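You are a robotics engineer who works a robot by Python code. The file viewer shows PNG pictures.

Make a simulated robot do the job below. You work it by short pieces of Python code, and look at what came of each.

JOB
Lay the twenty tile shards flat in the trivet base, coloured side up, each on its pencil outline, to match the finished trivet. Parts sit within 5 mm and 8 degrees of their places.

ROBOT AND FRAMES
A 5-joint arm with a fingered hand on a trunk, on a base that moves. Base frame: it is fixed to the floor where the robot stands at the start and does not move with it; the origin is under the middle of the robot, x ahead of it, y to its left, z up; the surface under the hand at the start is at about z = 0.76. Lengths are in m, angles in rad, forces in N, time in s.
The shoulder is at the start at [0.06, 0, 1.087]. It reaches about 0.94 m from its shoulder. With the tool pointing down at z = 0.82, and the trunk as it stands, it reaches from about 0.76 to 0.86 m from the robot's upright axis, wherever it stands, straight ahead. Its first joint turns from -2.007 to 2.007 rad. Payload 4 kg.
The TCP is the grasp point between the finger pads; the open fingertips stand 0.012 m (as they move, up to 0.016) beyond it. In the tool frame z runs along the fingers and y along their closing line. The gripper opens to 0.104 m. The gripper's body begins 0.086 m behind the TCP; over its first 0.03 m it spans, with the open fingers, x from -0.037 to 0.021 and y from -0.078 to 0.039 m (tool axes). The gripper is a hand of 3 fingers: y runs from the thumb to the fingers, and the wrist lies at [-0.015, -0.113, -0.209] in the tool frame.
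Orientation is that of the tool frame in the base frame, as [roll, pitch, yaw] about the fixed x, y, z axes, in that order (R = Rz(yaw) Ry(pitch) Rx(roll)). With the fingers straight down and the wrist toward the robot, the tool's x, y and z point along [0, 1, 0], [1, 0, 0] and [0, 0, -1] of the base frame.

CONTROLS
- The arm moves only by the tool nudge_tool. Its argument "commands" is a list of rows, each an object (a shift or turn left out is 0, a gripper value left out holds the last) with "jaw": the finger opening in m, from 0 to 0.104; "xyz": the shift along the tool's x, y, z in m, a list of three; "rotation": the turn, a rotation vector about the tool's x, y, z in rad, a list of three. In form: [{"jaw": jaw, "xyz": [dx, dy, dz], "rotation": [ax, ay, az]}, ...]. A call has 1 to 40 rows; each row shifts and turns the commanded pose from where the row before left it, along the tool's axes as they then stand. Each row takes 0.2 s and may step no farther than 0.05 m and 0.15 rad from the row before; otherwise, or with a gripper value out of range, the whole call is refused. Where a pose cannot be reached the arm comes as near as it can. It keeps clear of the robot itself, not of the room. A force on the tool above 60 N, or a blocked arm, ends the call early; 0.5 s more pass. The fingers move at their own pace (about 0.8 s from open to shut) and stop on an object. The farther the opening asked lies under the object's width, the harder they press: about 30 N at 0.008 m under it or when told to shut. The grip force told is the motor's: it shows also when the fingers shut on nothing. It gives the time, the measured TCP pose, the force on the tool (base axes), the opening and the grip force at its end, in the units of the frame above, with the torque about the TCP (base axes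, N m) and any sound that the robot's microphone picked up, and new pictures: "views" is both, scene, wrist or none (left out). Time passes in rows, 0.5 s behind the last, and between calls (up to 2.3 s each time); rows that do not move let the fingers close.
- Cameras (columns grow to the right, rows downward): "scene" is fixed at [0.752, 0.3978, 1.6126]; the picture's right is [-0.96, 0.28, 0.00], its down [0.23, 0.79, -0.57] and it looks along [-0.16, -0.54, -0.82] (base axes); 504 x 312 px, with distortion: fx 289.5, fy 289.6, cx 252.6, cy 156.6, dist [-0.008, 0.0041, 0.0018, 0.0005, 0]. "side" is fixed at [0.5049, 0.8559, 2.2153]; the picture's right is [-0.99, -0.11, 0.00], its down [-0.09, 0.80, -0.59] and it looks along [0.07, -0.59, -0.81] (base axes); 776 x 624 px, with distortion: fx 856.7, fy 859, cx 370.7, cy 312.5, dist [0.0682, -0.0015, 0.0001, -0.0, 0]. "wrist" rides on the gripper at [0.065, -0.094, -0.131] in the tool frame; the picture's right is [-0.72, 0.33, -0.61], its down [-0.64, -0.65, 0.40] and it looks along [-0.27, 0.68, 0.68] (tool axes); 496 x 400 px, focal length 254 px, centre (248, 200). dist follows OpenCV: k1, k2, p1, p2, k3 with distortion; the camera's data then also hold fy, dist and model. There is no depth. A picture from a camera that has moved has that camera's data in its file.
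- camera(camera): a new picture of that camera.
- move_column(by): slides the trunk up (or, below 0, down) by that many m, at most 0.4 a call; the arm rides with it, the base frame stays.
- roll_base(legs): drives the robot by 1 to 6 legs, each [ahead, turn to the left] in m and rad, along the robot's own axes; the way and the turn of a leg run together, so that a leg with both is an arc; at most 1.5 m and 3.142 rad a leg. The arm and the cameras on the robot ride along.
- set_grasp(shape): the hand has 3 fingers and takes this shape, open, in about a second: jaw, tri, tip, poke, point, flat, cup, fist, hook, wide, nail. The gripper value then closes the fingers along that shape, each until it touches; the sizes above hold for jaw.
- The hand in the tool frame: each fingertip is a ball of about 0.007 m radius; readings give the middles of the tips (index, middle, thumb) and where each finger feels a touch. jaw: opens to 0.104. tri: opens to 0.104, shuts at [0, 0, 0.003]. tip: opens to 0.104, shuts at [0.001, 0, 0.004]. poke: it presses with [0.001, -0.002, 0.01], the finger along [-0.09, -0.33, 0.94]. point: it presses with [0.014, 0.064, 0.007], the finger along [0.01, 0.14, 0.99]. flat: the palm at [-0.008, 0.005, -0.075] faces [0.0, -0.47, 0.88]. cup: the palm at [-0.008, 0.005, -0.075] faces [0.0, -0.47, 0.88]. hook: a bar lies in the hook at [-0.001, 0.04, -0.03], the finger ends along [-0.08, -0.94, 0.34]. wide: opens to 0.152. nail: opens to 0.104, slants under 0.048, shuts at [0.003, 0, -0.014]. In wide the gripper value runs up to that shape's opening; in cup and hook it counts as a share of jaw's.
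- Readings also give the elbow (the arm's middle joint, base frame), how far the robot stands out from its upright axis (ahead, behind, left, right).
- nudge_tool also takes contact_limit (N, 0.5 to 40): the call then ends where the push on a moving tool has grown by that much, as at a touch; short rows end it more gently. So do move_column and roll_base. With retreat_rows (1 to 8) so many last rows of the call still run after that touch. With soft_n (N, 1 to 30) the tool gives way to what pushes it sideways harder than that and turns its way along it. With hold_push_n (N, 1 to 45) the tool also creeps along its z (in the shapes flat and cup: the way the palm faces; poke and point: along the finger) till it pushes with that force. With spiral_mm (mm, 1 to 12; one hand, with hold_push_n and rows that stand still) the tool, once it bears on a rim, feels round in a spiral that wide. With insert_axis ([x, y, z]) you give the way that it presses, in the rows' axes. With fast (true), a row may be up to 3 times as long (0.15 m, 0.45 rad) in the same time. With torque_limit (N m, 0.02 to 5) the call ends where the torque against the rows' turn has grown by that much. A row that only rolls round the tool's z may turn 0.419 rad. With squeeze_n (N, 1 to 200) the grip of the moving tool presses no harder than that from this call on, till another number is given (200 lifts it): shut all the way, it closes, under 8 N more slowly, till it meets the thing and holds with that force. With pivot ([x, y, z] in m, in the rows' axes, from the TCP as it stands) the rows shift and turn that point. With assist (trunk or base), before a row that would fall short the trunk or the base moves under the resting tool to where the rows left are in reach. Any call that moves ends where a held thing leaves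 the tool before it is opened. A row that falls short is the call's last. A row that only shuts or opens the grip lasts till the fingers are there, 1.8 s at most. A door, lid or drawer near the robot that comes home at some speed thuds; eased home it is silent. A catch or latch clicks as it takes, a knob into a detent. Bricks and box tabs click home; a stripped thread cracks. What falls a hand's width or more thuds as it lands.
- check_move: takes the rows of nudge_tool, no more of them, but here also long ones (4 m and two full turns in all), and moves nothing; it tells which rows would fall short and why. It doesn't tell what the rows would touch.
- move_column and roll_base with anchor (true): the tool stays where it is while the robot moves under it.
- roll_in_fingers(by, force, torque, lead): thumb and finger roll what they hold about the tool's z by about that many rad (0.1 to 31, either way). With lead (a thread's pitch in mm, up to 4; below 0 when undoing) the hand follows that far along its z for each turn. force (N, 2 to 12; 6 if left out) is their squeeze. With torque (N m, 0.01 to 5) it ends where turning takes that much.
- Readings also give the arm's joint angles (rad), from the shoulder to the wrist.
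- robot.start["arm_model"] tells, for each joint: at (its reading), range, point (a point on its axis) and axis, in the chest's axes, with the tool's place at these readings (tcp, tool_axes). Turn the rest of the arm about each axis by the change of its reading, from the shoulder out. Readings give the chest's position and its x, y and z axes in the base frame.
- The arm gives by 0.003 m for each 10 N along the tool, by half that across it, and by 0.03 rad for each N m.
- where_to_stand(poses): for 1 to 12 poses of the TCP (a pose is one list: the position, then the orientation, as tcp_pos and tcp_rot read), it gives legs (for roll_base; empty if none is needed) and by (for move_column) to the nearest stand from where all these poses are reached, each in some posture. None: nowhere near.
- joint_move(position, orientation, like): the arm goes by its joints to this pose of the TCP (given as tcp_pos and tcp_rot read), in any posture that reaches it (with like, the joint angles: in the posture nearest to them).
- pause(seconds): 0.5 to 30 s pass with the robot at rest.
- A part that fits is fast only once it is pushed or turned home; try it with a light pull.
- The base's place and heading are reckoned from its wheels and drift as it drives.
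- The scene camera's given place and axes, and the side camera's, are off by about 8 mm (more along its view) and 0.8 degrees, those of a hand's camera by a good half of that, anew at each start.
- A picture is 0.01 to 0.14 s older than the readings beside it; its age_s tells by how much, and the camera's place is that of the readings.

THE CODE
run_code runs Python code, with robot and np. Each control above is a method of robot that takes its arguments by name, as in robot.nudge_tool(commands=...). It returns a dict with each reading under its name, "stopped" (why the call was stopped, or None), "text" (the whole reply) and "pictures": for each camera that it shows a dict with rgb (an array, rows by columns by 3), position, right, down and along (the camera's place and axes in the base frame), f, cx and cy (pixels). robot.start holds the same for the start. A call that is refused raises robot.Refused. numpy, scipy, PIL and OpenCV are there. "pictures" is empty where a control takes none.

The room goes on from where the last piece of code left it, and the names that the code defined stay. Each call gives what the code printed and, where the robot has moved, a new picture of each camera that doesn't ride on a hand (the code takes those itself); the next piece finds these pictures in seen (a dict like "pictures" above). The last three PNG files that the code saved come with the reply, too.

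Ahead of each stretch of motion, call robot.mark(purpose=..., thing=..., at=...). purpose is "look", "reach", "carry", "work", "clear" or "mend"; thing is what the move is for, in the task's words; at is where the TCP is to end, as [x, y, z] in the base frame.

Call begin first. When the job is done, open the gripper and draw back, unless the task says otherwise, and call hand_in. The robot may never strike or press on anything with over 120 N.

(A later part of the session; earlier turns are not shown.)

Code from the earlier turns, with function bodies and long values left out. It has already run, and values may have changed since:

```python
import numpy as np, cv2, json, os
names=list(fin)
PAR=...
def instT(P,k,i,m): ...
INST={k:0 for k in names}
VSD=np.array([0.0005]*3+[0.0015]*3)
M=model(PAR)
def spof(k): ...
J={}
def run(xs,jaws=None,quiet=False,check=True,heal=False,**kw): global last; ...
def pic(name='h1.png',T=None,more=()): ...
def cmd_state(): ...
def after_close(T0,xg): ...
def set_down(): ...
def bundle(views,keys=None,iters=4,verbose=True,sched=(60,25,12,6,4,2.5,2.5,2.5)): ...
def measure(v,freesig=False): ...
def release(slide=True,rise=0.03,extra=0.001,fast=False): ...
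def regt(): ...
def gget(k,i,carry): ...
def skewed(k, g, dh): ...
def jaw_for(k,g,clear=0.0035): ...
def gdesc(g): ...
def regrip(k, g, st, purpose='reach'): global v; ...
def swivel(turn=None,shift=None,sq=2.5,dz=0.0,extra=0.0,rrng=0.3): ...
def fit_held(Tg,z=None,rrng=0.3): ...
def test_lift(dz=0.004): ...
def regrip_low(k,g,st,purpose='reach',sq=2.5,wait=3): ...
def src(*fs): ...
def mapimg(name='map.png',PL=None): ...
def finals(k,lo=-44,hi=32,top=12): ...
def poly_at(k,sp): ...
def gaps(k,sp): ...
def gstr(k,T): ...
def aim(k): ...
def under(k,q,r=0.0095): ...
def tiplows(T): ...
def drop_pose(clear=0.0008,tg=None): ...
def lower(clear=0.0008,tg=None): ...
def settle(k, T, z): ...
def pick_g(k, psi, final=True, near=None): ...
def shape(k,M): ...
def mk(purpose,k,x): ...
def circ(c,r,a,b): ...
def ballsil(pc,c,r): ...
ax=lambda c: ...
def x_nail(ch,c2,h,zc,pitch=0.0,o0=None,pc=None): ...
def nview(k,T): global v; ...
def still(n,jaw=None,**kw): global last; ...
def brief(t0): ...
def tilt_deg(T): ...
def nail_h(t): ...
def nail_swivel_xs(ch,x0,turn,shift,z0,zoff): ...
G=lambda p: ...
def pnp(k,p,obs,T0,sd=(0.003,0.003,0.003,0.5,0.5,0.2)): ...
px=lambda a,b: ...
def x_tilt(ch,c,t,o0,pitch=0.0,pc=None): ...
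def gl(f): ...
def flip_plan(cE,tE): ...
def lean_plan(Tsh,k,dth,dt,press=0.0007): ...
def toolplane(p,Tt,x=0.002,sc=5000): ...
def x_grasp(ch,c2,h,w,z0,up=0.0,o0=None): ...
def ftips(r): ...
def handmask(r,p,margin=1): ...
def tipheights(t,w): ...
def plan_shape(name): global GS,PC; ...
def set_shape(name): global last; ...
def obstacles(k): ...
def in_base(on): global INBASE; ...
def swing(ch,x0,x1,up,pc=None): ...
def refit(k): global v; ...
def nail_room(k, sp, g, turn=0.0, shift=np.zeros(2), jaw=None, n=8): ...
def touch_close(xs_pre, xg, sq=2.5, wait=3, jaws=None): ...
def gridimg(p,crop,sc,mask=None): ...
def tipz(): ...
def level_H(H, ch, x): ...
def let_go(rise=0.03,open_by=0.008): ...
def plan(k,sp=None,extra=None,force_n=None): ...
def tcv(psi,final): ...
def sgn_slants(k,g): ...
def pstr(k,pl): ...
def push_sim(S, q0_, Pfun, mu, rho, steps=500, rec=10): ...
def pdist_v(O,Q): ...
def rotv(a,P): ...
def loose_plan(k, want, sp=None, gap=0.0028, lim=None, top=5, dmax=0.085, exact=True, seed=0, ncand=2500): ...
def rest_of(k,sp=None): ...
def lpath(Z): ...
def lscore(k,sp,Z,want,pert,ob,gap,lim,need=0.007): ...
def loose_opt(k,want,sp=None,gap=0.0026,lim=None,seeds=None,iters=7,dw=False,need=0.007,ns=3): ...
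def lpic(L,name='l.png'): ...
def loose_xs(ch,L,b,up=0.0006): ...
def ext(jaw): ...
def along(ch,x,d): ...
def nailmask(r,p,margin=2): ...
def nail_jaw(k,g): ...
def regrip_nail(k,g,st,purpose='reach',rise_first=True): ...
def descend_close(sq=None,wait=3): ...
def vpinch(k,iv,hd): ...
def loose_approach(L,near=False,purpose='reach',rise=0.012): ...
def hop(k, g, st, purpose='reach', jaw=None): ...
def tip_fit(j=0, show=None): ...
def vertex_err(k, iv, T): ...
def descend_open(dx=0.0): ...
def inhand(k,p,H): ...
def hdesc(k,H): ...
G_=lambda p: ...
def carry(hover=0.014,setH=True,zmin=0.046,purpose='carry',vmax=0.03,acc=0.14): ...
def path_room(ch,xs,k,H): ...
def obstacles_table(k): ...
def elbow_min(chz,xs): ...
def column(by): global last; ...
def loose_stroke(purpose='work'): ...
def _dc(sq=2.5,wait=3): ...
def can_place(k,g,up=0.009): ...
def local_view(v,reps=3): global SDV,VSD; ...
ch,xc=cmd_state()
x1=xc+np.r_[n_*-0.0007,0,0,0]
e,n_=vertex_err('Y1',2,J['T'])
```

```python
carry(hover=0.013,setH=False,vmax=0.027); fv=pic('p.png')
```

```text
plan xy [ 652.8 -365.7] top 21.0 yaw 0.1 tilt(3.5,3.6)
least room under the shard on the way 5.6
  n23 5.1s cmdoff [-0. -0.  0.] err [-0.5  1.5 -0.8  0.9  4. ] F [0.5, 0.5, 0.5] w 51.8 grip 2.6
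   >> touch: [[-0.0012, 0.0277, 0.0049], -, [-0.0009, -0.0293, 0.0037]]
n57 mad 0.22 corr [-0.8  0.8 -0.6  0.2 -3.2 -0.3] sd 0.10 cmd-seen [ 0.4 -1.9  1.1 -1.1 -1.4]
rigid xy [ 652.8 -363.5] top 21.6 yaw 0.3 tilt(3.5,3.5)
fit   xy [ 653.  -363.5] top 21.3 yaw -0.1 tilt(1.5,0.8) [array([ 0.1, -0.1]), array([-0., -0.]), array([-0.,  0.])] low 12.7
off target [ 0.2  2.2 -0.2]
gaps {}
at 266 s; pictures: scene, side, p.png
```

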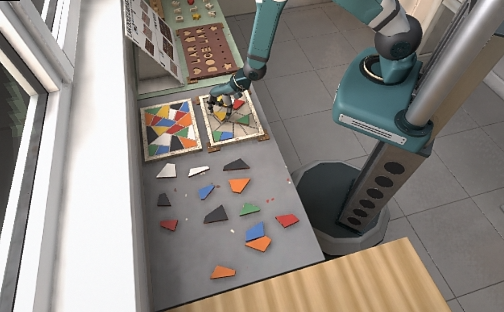

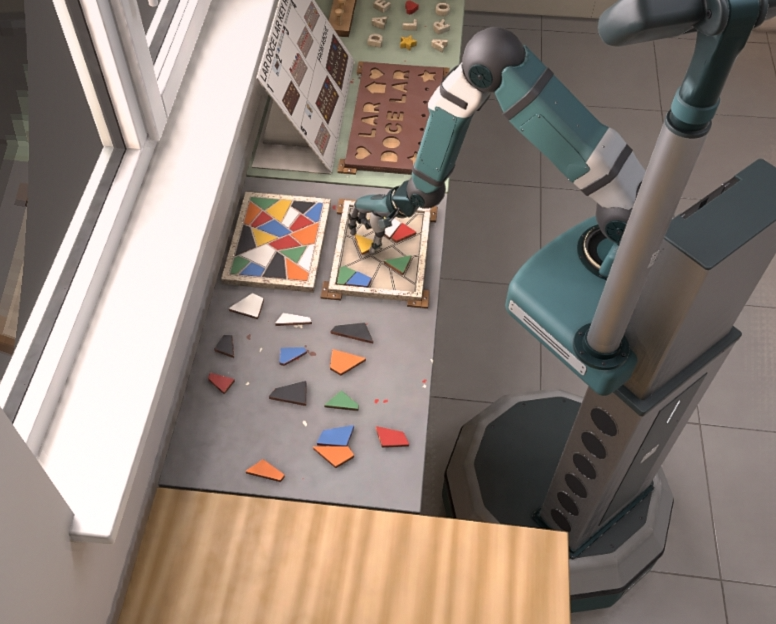

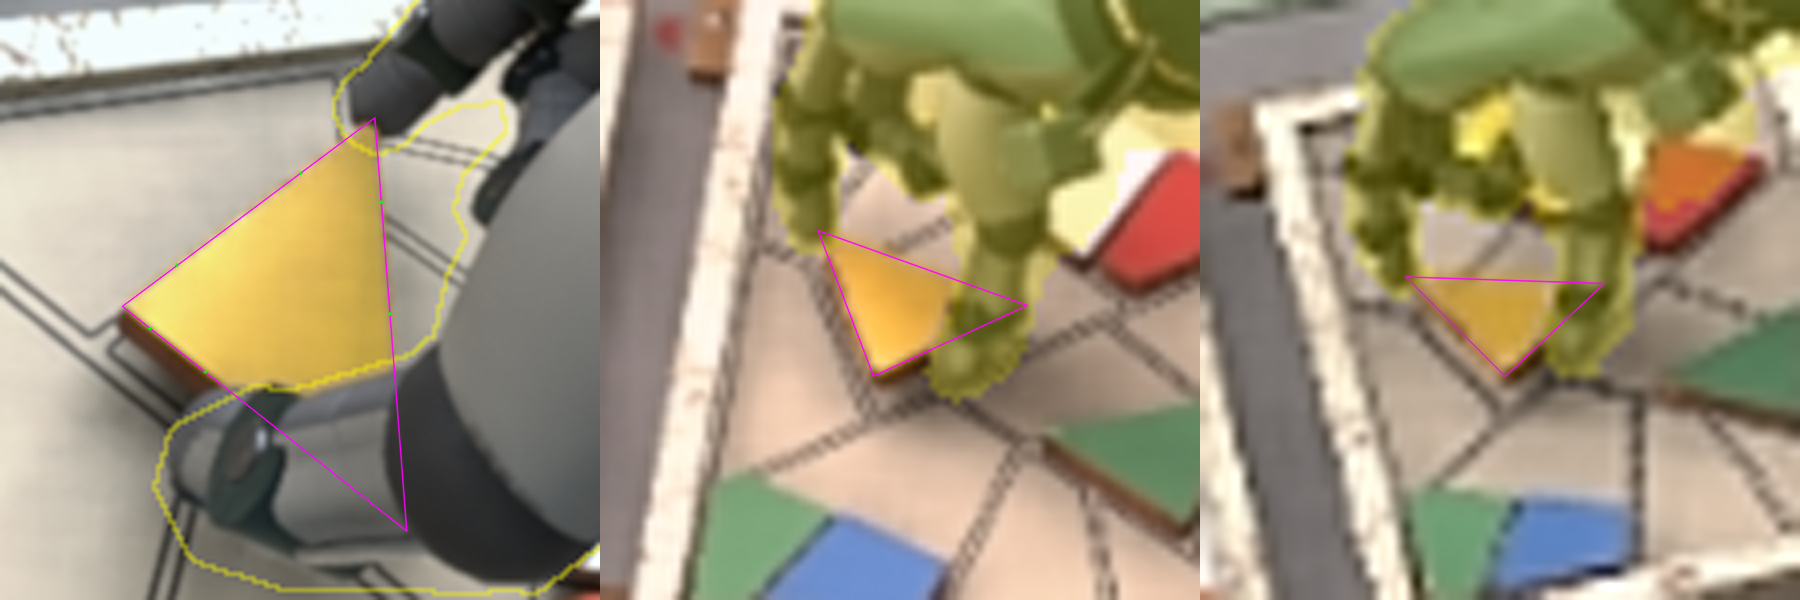

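```python
set_down(); fv=pic('p.png')
```

```text
plan xy [ 652.8 -365.7] top 8.0 yaw 0.1 tilt(0.1,0.1) move [ -0.4  -1.3 -13.2  -7.8  -6.1]
  n6 2.0s cmdoff [-0. -0.  0.] err [ 0.7  0.5  1.2 -1.3  1.9] F [-0.9, 0.6, 0.4] w 51.8 grip 2.3
   >> touch: [[-0.0002, 0.0268, 0.004], -, [-0.0012, -0.0288, 0.0037]]
   >> stopped in row 6: the force on the tool changed by as much as was asked; the commanded pose now lies on the row's line, as far along as the tool got
n55 mad 0.30 corr [-0.1 -0.  -0.2  0.5 -3.2 -1.1] sd 0.09 cmd-plan [ 0.1 -0.1 -1.1  0.   0.2] cmd-seen [ 0.2 -1.5  1.3 -1.1 -0.4] balls [6.7 7.4]
free xy [ 653.3 -365.5] top 6.8 yaw 0.1 tilt(0.2,0.8)
flat xy [ 652.9 -364.9] top 8.0 yaw 0.1 tilt(0.0,-0.0) [array([-0. , -0.1]), array([-0.1, -0. ]), array([-0.1, -0.1])] off target [0.2 0.9 0.1]
at 268 s; pictures: scene, side, p.png
```

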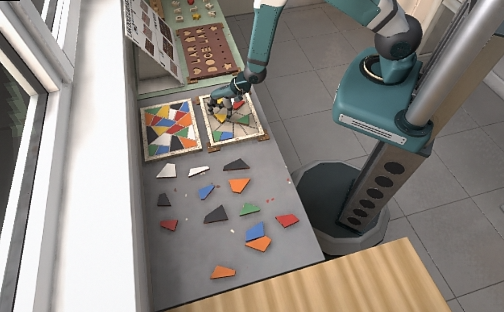

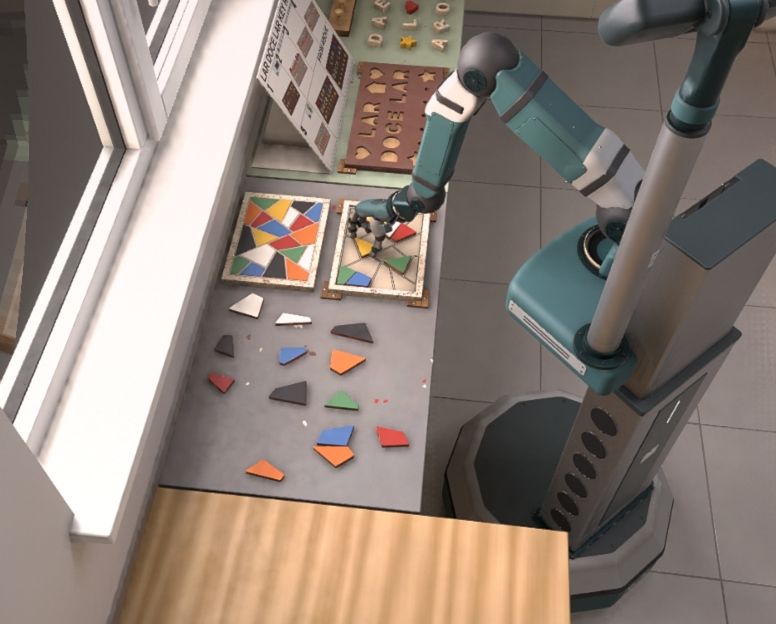

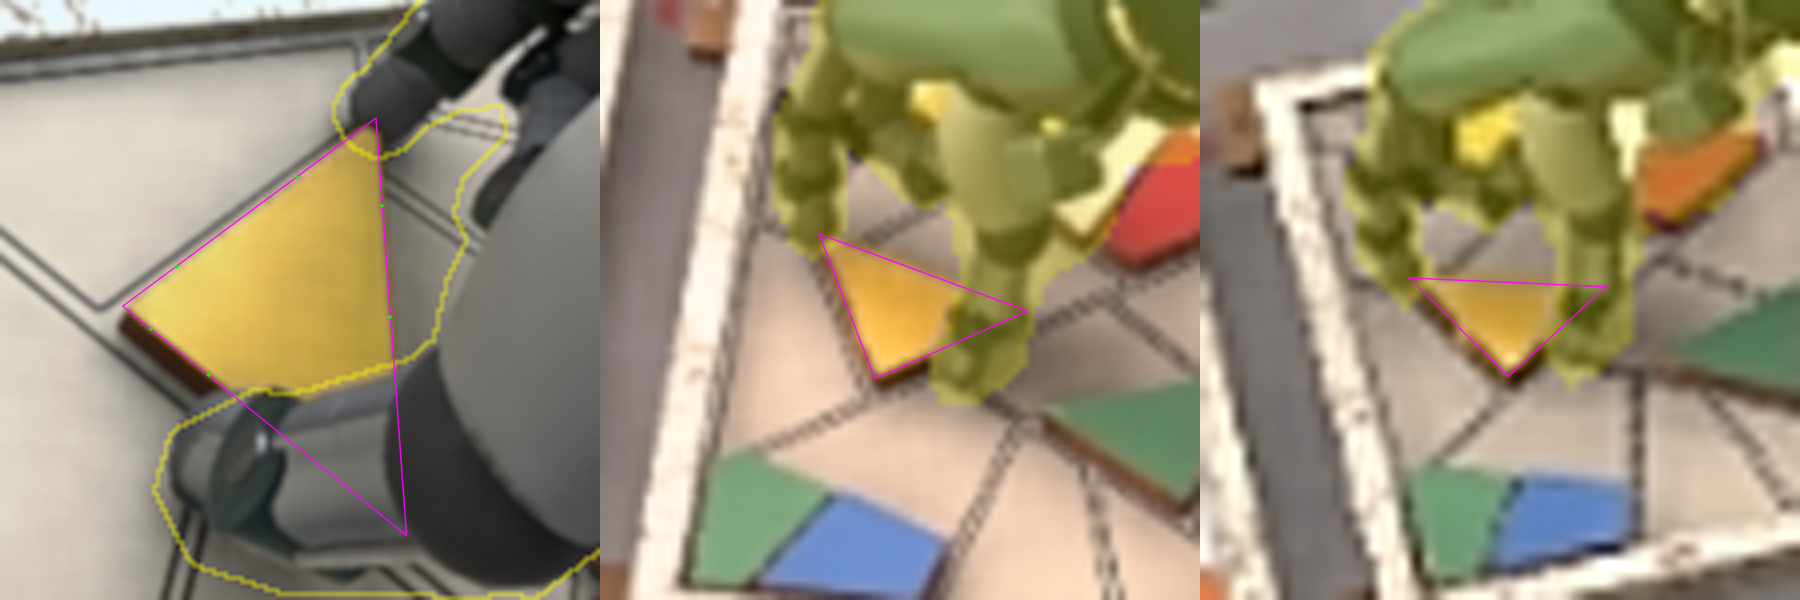

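```python
release(slide=False,extra=0.002)
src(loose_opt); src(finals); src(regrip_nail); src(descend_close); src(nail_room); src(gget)
```

```text
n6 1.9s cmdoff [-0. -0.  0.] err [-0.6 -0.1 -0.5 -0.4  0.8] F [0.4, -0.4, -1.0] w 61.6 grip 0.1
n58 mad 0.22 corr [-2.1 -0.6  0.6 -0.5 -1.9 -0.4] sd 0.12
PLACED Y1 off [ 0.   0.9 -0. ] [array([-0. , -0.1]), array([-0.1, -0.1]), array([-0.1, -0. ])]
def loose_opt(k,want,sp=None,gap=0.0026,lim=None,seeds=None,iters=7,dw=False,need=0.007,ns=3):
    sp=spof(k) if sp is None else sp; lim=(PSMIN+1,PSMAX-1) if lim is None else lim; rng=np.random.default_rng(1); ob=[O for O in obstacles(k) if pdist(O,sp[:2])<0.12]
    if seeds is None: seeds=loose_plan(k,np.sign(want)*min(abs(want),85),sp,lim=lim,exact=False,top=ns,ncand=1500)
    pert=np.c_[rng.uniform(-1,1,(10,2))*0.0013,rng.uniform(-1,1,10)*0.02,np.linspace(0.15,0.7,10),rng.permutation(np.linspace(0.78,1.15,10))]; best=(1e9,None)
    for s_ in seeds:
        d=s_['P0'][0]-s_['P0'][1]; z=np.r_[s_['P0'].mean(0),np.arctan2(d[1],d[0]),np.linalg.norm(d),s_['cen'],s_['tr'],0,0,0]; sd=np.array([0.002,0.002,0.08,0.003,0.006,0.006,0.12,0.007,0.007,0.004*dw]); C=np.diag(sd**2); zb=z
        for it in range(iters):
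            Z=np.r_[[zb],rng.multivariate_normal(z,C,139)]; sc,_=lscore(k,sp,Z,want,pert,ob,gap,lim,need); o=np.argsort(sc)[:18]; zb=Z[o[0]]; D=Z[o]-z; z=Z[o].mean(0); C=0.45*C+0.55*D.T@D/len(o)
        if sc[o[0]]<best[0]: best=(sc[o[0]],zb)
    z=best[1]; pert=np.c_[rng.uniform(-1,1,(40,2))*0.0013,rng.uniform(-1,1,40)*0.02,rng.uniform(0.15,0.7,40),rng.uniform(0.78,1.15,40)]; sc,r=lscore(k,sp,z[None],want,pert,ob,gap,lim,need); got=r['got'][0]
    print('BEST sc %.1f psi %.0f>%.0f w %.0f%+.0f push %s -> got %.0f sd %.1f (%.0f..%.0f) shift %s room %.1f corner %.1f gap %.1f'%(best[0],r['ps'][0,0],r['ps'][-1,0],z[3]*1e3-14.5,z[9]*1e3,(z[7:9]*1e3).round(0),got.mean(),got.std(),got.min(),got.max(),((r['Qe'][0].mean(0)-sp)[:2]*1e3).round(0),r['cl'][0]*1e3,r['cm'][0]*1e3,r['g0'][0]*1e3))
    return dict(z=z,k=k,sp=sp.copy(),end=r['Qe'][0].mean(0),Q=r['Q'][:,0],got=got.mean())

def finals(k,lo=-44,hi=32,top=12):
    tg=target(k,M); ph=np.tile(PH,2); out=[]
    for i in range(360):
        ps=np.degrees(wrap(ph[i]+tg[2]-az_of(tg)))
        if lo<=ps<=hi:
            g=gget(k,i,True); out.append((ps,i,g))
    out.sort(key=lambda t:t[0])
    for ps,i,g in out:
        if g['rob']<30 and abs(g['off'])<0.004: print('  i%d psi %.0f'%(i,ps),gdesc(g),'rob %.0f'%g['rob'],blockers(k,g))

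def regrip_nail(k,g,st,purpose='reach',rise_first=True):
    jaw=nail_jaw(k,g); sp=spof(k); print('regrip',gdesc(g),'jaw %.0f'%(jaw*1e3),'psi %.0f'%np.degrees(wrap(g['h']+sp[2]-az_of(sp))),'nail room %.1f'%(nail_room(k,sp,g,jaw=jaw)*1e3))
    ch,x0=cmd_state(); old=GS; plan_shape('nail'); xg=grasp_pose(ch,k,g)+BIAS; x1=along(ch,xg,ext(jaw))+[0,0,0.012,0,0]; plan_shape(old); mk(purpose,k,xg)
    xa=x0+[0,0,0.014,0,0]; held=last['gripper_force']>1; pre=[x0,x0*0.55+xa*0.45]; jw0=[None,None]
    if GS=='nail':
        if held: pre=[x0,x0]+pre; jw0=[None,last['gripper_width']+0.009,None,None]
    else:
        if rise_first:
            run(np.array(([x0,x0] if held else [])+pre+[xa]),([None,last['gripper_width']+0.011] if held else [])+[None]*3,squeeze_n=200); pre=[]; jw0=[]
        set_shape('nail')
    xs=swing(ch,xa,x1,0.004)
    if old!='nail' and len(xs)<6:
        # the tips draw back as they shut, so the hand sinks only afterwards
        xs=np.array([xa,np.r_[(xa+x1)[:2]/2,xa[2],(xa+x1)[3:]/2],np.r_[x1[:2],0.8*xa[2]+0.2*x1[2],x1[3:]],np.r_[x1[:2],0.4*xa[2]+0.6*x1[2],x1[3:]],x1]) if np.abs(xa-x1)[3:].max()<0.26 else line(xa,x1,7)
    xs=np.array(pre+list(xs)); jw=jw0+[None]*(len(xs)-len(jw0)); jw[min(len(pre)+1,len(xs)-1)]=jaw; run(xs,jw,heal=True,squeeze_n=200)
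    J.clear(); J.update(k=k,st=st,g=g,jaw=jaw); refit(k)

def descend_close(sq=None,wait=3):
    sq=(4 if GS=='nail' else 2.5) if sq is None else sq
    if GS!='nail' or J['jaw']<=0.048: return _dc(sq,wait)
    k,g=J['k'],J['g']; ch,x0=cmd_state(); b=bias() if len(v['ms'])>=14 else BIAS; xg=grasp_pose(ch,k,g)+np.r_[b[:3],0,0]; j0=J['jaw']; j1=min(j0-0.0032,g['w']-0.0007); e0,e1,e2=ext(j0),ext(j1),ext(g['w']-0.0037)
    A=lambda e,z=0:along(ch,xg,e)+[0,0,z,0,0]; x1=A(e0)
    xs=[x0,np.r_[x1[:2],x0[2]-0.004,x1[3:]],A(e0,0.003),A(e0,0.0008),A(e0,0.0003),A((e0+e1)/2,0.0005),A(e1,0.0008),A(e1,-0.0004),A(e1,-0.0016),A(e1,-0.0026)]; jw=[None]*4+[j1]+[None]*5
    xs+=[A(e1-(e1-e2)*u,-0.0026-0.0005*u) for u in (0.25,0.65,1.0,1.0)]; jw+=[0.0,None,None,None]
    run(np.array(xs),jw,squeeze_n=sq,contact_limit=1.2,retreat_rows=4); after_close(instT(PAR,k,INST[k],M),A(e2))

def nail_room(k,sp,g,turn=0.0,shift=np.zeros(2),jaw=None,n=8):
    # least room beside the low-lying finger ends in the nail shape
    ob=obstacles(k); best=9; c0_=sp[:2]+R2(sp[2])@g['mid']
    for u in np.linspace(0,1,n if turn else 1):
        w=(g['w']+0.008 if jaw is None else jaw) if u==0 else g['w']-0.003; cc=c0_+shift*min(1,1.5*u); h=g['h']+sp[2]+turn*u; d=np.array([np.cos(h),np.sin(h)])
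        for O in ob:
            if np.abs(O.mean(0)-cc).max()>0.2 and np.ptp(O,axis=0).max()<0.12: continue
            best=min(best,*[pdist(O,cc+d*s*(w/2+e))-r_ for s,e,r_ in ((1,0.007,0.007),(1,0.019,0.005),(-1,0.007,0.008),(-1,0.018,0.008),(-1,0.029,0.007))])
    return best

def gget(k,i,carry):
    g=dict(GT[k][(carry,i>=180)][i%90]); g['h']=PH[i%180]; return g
at 270 s; pictures: scene, side, p.png
```

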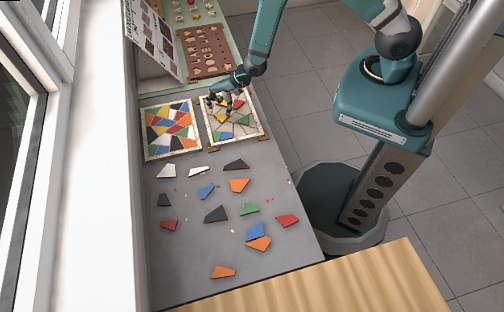

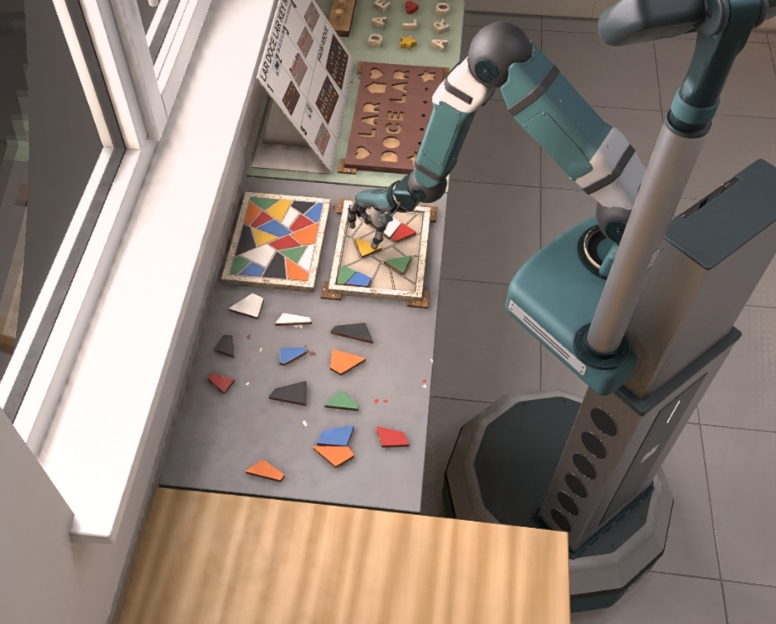

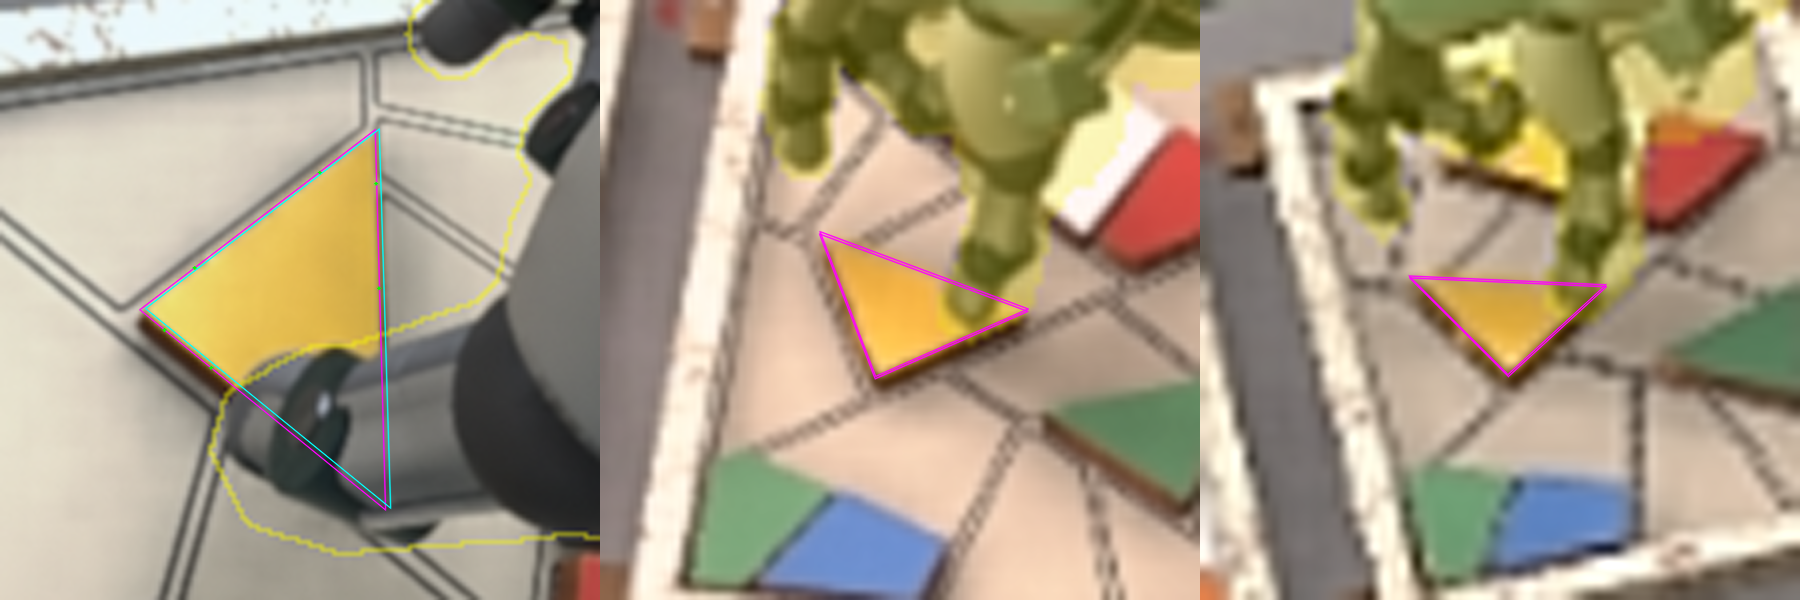

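```python
for k in names:
    if INST.get(k,0)<100: print(k,(spof(k)*[1e3,1e3,57.3]).round(0),'rest %.0f'%rest_of(k))
finals('R1')
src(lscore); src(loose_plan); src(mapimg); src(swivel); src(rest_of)
```

```text
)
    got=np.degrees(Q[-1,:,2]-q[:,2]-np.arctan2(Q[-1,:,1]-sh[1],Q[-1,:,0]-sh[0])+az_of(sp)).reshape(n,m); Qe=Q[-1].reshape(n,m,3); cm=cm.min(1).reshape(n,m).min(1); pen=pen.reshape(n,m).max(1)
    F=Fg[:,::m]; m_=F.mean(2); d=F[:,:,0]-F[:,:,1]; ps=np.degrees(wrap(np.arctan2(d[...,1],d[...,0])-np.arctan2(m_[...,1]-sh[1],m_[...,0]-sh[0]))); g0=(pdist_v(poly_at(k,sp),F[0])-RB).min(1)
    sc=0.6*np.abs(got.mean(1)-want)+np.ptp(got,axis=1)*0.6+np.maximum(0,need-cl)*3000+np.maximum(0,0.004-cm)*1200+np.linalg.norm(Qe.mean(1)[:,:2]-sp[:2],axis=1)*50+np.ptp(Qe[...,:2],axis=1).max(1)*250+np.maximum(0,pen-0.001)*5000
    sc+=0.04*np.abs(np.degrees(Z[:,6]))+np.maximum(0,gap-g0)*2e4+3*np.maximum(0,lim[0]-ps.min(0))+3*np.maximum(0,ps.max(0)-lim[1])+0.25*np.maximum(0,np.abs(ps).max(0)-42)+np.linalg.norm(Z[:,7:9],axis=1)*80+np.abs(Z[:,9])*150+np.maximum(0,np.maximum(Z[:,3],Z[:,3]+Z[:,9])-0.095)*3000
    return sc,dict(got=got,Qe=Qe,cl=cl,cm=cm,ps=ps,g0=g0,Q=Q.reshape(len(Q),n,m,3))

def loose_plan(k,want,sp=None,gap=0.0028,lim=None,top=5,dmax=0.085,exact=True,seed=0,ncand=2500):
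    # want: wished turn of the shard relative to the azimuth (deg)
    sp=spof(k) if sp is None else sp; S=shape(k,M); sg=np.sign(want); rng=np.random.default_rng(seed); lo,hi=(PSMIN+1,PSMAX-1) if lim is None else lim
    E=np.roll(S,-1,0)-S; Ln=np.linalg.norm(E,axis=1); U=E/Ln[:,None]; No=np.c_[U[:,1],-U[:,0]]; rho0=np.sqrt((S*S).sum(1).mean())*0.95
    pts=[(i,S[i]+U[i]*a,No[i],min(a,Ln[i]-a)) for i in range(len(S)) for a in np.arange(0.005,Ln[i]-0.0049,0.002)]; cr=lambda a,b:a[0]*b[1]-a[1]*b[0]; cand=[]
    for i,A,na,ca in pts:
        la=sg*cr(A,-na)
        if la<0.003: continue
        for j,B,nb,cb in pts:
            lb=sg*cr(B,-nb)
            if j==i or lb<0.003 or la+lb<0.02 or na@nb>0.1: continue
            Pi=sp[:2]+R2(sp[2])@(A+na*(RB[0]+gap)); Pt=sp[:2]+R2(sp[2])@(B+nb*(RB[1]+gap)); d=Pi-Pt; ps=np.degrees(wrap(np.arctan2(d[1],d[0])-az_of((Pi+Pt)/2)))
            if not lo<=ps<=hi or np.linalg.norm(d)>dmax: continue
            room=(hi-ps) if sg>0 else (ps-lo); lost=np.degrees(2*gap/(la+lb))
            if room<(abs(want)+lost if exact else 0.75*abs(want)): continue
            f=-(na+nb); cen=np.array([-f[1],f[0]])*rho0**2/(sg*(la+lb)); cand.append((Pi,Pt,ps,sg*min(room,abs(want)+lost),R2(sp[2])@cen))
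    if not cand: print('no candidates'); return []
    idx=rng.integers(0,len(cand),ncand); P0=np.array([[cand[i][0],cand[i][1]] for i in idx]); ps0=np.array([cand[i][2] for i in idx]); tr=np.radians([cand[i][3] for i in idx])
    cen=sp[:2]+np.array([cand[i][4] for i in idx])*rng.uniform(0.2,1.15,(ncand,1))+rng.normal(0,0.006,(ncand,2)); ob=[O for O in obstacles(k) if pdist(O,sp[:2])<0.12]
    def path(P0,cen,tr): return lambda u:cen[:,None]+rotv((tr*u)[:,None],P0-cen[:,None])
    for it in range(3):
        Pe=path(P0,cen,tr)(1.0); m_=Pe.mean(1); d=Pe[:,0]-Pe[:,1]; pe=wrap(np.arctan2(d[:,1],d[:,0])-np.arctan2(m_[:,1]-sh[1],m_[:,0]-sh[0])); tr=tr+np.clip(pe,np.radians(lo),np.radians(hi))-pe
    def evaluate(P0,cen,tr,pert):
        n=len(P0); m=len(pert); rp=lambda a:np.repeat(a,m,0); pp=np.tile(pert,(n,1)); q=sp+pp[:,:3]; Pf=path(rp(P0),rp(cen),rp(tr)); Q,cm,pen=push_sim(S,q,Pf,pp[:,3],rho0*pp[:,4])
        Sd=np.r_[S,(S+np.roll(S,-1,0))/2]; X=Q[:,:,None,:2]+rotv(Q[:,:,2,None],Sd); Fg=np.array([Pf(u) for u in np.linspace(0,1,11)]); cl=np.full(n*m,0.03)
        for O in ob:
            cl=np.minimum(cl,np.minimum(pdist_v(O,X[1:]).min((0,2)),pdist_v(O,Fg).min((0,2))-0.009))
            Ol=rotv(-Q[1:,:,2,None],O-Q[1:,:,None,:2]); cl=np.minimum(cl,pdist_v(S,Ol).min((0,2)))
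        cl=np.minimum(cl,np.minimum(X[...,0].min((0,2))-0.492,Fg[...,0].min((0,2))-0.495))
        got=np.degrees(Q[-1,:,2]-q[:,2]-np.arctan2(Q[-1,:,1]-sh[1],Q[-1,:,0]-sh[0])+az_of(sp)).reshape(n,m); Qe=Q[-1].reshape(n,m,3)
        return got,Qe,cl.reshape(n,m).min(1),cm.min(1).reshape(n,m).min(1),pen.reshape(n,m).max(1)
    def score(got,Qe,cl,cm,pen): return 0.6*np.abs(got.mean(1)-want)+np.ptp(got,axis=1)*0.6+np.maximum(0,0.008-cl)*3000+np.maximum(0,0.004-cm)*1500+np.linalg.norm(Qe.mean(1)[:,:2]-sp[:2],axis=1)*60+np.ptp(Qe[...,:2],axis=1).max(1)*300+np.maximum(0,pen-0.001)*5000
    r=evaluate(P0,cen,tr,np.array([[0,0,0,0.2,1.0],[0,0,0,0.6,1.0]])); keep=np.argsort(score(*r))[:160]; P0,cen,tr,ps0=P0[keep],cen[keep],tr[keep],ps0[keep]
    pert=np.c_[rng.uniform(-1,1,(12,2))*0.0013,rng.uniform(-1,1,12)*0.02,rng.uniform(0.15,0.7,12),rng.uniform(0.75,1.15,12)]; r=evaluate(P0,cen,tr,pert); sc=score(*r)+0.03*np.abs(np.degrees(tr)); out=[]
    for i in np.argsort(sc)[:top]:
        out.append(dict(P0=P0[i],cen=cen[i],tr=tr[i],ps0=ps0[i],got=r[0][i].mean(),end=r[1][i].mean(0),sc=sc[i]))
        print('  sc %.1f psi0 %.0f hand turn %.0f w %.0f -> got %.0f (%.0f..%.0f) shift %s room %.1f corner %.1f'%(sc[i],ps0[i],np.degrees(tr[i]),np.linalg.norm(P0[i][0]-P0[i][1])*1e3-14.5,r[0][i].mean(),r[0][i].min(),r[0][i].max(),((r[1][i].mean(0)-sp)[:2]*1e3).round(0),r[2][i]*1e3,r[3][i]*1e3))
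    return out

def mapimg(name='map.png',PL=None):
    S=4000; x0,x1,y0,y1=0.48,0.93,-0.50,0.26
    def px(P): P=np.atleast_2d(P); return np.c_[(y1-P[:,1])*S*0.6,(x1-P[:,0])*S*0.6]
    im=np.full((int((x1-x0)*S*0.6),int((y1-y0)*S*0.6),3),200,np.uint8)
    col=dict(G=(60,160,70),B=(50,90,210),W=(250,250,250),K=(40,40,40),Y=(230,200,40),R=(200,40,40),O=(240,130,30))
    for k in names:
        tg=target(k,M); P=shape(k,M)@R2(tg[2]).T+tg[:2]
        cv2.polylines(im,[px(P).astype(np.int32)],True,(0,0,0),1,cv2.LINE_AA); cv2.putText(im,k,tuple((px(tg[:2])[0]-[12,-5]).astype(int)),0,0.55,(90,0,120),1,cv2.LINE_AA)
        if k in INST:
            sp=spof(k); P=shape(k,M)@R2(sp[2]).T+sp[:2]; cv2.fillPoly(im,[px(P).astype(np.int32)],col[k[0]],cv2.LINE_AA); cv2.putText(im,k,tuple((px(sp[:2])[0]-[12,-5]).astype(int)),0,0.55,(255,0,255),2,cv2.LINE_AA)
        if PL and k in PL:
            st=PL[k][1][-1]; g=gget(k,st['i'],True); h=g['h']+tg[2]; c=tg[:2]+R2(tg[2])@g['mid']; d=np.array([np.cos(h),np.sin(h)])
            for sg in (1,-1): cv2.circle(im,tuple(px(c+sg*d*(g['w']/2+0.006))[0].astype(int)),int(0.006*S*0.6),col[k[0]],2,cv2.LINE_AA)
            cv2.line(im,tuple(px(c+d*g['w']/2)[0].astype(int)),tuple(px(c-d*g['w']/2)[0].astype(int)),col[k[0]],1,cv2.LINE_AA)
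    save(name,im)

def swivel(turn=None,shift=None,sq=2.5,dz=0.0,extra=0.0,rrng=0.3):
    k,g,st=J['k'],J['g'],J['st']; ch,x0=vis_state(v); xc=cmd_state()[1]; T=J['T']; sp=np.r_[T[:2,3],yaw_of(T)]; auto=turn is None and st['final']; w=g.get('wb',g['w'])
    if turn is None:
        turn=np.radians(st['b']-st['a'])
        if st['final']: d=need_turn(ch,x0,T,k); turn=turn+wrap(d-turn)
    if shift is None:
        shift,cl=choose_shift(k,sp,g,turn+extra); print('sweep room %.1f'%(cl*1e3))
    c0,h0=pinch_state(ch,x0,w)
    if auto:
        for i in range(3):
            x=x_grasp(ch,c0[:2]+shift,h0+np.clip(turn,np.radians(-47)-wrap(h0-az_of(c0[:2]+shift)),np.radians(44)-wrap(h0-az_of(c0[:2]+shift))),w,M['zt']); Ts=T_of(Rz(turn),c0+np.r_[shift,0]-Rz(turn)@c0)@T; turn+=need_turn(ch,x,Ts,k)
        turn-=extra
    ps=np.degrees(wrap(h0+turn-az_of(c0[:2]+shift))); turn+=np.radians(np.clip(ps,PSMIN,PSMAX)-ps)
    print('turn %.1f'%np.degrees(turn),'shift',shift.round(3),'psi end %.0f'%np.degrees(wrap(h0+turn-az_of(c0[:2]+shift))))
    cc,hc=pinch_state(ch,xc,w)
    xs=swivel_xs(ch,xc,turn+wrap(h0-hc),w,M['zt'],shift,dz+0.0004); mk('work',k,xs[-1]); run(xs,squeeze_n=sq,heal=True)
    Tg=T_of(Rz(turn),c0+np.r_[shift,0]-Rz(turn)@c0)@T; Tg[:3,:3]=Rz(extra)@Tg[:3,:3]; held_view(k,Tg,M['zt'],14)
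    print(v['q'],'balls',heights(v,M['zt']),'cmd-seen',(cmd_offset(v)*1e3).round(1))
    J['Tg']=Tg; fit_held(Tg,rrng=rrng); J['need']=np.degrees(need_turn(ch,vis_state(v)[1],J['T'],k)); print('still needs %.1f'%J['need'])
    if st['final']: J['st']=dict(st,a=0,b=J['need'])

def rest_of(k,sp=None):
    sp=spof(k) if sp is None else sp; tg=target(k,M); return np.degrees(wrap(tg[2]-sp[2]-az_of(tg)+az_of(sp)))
at 270 s; pictures: none, as the robot has not moved
```

```python
for k in names:
    if INST.get(k,0)<100: print(k,(spof(k)*[1e3,1e3,57.3]).round(0),'rest %.0f'%rest_of(k))
finals('R1')
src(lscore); mapimg('map.png')
```

```text
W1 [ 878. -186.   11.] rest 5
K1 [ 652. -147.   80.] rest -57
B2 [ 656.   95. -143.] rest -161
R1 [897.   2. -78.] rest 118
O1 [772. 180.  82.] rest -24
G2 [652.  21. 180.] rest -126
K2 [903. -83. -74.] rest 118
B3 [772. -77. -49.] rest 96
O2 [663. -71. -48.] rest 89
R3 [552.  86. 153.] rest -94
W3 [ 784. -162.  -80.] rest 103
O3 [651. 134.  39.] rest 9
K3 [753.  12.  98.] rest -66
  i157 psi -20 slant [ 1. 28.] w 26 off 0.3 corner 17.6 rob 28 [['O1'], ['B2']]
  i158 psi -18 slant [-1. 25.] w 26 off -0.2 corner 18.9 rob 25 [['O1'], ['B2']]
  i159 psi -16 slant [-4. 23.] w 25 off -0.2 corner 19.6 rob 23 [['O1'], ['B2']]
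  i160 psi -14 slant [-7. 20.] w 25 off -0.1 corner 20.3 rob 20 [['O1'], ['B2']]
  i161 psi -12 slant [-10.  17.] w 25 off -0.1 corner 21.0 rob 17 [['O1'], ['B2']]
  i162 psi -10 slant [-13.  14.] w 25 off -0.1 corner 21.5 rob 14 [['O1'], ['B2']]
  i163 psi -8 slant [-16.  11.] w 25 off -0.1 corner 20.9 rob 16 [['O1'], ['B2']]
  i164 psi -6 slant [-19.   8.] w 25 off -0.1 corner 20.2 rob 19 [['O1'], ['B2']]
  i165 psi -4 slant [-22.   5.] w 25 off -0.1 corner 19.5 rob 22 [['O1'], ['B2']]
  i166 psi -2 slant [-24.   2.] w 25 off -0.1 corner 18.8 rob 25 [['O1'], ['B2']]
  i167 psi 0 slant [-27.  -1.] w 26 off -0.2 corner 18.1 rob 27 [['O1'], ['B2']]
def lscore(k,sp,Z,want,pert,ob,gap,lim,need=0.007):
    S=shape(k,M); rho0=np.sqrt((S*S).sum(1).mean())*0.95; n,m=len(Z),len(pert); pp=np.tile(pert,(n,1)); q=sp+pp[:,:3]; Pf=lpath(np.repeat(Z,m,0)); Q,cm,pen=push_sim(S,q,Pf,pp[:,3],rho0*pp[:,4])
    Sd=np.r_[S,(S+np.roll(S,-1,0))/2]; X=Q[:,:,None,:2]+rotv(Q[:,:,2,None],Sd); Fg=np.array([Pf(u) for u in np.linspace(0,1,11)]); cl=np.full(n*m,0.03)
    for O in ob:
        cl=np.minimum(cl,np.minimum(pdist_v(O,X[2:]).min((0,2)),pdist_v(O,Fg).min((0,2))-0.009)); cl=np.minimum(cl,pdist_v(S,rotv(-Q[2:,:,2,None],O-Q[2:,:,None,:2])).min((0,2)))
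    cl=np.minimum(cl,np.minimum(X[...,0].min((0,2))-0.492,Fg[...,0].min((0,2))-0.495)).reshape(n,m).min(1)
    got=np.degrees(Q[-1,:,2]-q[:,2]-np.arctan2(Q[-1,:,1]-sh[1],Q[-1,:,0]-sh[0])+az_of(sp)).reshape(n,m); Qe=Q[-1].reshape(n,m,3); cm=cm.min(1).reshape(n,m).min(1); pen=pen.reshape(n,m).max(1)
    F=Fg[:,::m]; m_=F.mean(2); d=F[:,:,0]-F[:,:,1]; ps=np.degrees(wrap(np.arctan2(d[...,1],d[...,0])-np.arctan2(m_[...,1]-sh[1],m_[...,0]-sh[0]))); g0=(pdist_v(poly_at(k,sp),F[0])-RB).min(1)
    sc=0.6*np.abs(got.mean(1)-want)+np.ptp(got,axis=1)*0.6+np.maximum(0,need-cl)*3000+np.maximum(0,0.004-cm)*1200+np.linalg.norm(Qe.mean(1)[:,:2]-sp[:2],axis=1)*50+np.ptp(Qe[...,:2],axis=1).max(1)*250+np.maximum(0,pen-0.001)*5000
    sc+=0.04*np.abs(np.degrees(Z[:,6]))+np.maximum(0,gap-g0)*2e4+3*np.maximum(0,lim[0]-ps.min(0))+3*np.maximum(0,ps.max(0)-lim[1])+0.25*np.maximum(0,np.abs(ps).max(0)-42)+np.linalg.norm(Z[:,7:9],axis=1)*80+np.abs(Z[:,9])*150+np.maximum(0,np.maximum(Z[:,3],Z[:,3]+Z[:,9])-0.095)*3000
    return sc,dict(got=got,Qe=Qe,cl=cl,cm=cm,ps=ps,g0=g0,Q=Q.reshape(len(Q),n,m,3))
at 270 s; pictures: map.png
```

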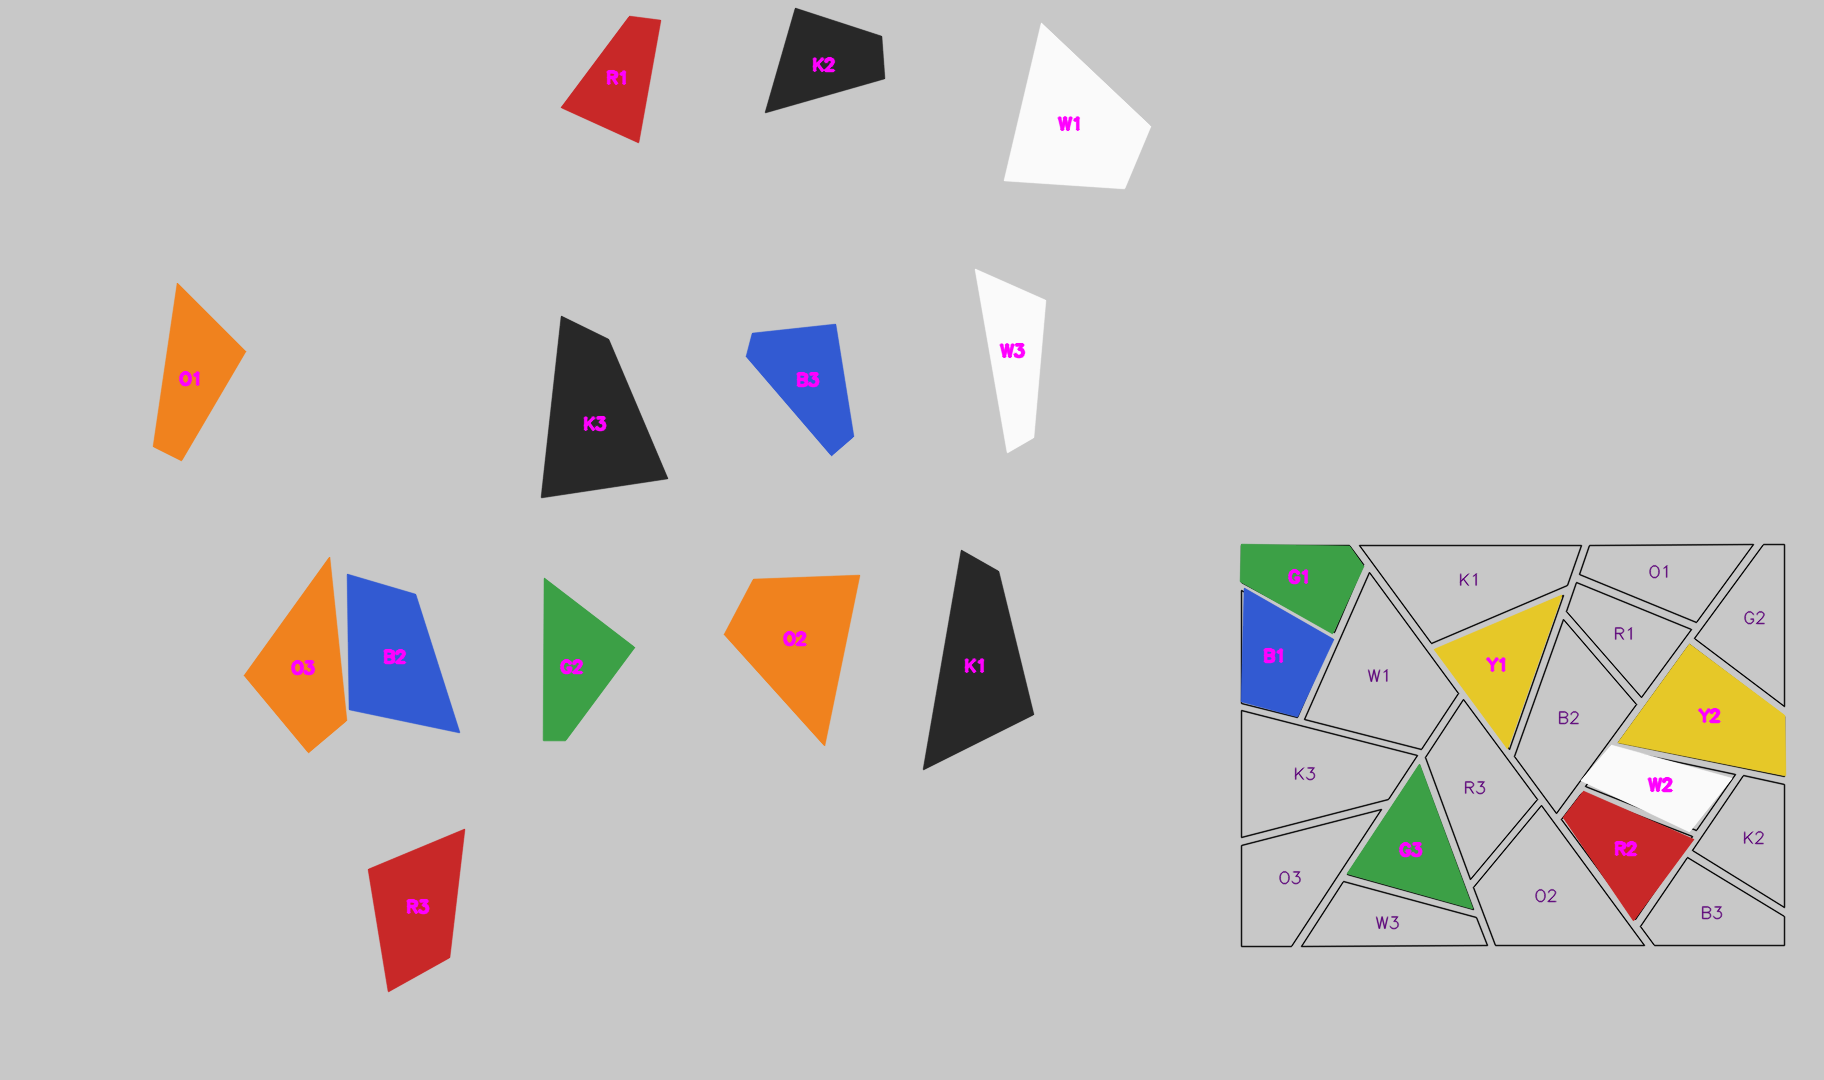

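```python
_lscore0=lscore
LGOAL=None
def lscore(k,sp,Z,want,pert,ob,gap,lim,need=0.007):
    sc,r=_lscore0(k,sp,Z,want,pert,ob,gap,lim,need)
    if LGOAL is not None: sc=sc+LGOAL(r['Qe'].mean(1))
    return sc,r
import time
t0=time.time()
LGOAL=lambda E:np.maximum(0,E[:,0]-0.875)*600
LL=loose_opt('R1',90,ns=3,iters=7,need=0.009); print(time.time()-t0); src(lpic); lpic(LL)
```

```text
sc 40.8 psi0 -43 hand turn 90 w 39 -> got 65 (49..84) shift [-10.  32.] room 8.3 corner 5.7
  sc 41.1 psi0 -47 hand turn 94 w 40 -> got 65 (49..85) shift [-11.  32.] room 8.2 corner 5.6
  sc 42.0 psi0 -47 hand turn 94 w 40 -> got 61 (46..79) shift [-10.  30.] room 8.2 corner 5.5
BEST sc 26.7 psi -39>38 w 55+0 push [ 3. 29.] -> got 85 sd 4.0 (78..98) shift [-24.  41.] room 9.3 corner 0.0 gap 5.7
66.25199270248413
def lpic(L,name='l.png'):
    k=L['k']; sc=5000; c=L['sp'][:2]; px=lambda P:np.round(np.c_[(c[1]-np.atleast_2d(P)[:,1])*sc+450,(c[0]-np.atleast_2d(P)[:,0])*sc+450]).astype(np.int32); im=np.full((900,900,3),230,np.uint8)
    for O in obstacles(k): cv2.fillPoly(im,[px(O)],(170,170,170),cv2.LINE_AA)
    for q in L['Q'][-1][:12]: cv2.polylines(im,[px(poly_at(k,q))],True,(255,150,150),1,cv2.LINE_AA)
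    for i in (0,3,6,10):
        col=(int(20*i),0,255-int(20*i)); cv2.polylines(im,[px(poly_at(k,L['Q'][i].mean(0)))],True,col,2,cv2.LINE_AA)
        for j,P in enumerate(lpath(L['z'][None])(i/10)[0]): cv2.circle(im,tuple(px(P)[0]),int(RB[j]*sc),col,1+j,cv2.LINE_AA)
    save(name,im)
at 270 s; pictures: l.png
```

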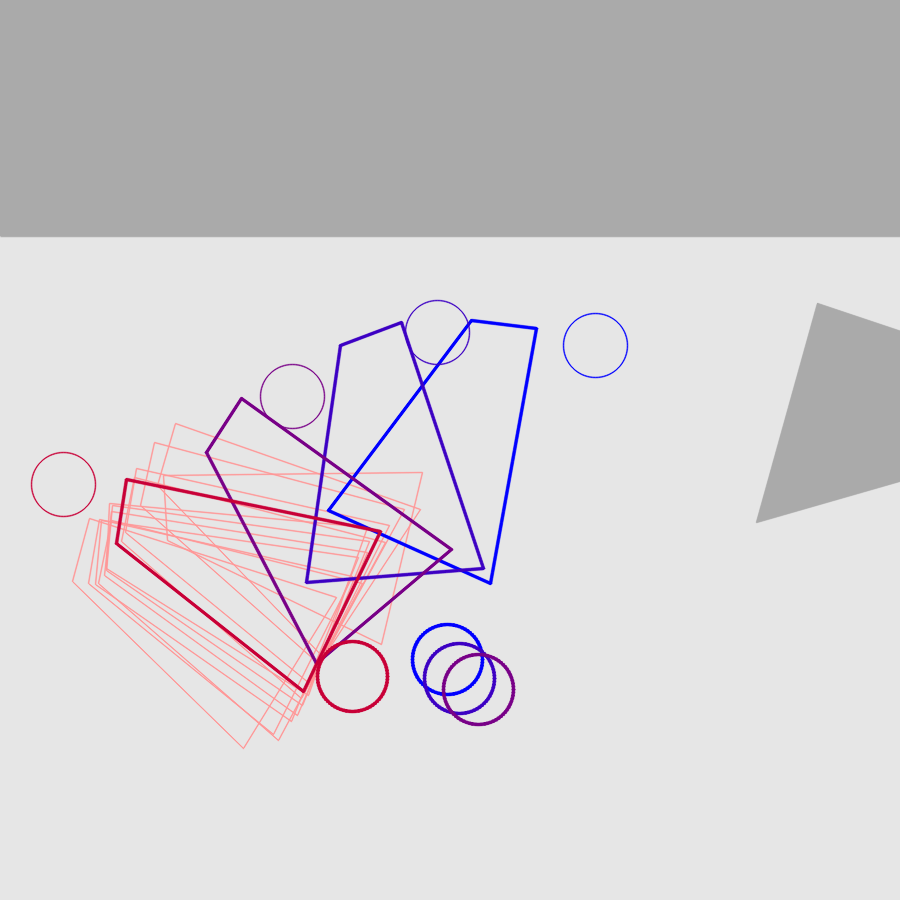

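```python
LGOAL=None
loose_approach(LL); fv=pic('p.png')
```

```text
n12 2.7s cmdoff [-0. -1.  0.] err [-1.6  1.  -1.3 -1.9 -3.3] F [0.6, 0.4, 0.2] w 53.9 grip 0.1
no landmarks cmd-seen [-0.4 -0.2  1.3 -1.3  6.5] shard moved [ 1.3 -1.1  0.1] [array([-0.1, -0. ]), array([0. , 0.3]), array([ 0.5, -0.3]), array([0.1, 0.3])]
at 273 s; pictures: scene, side, p.png
```

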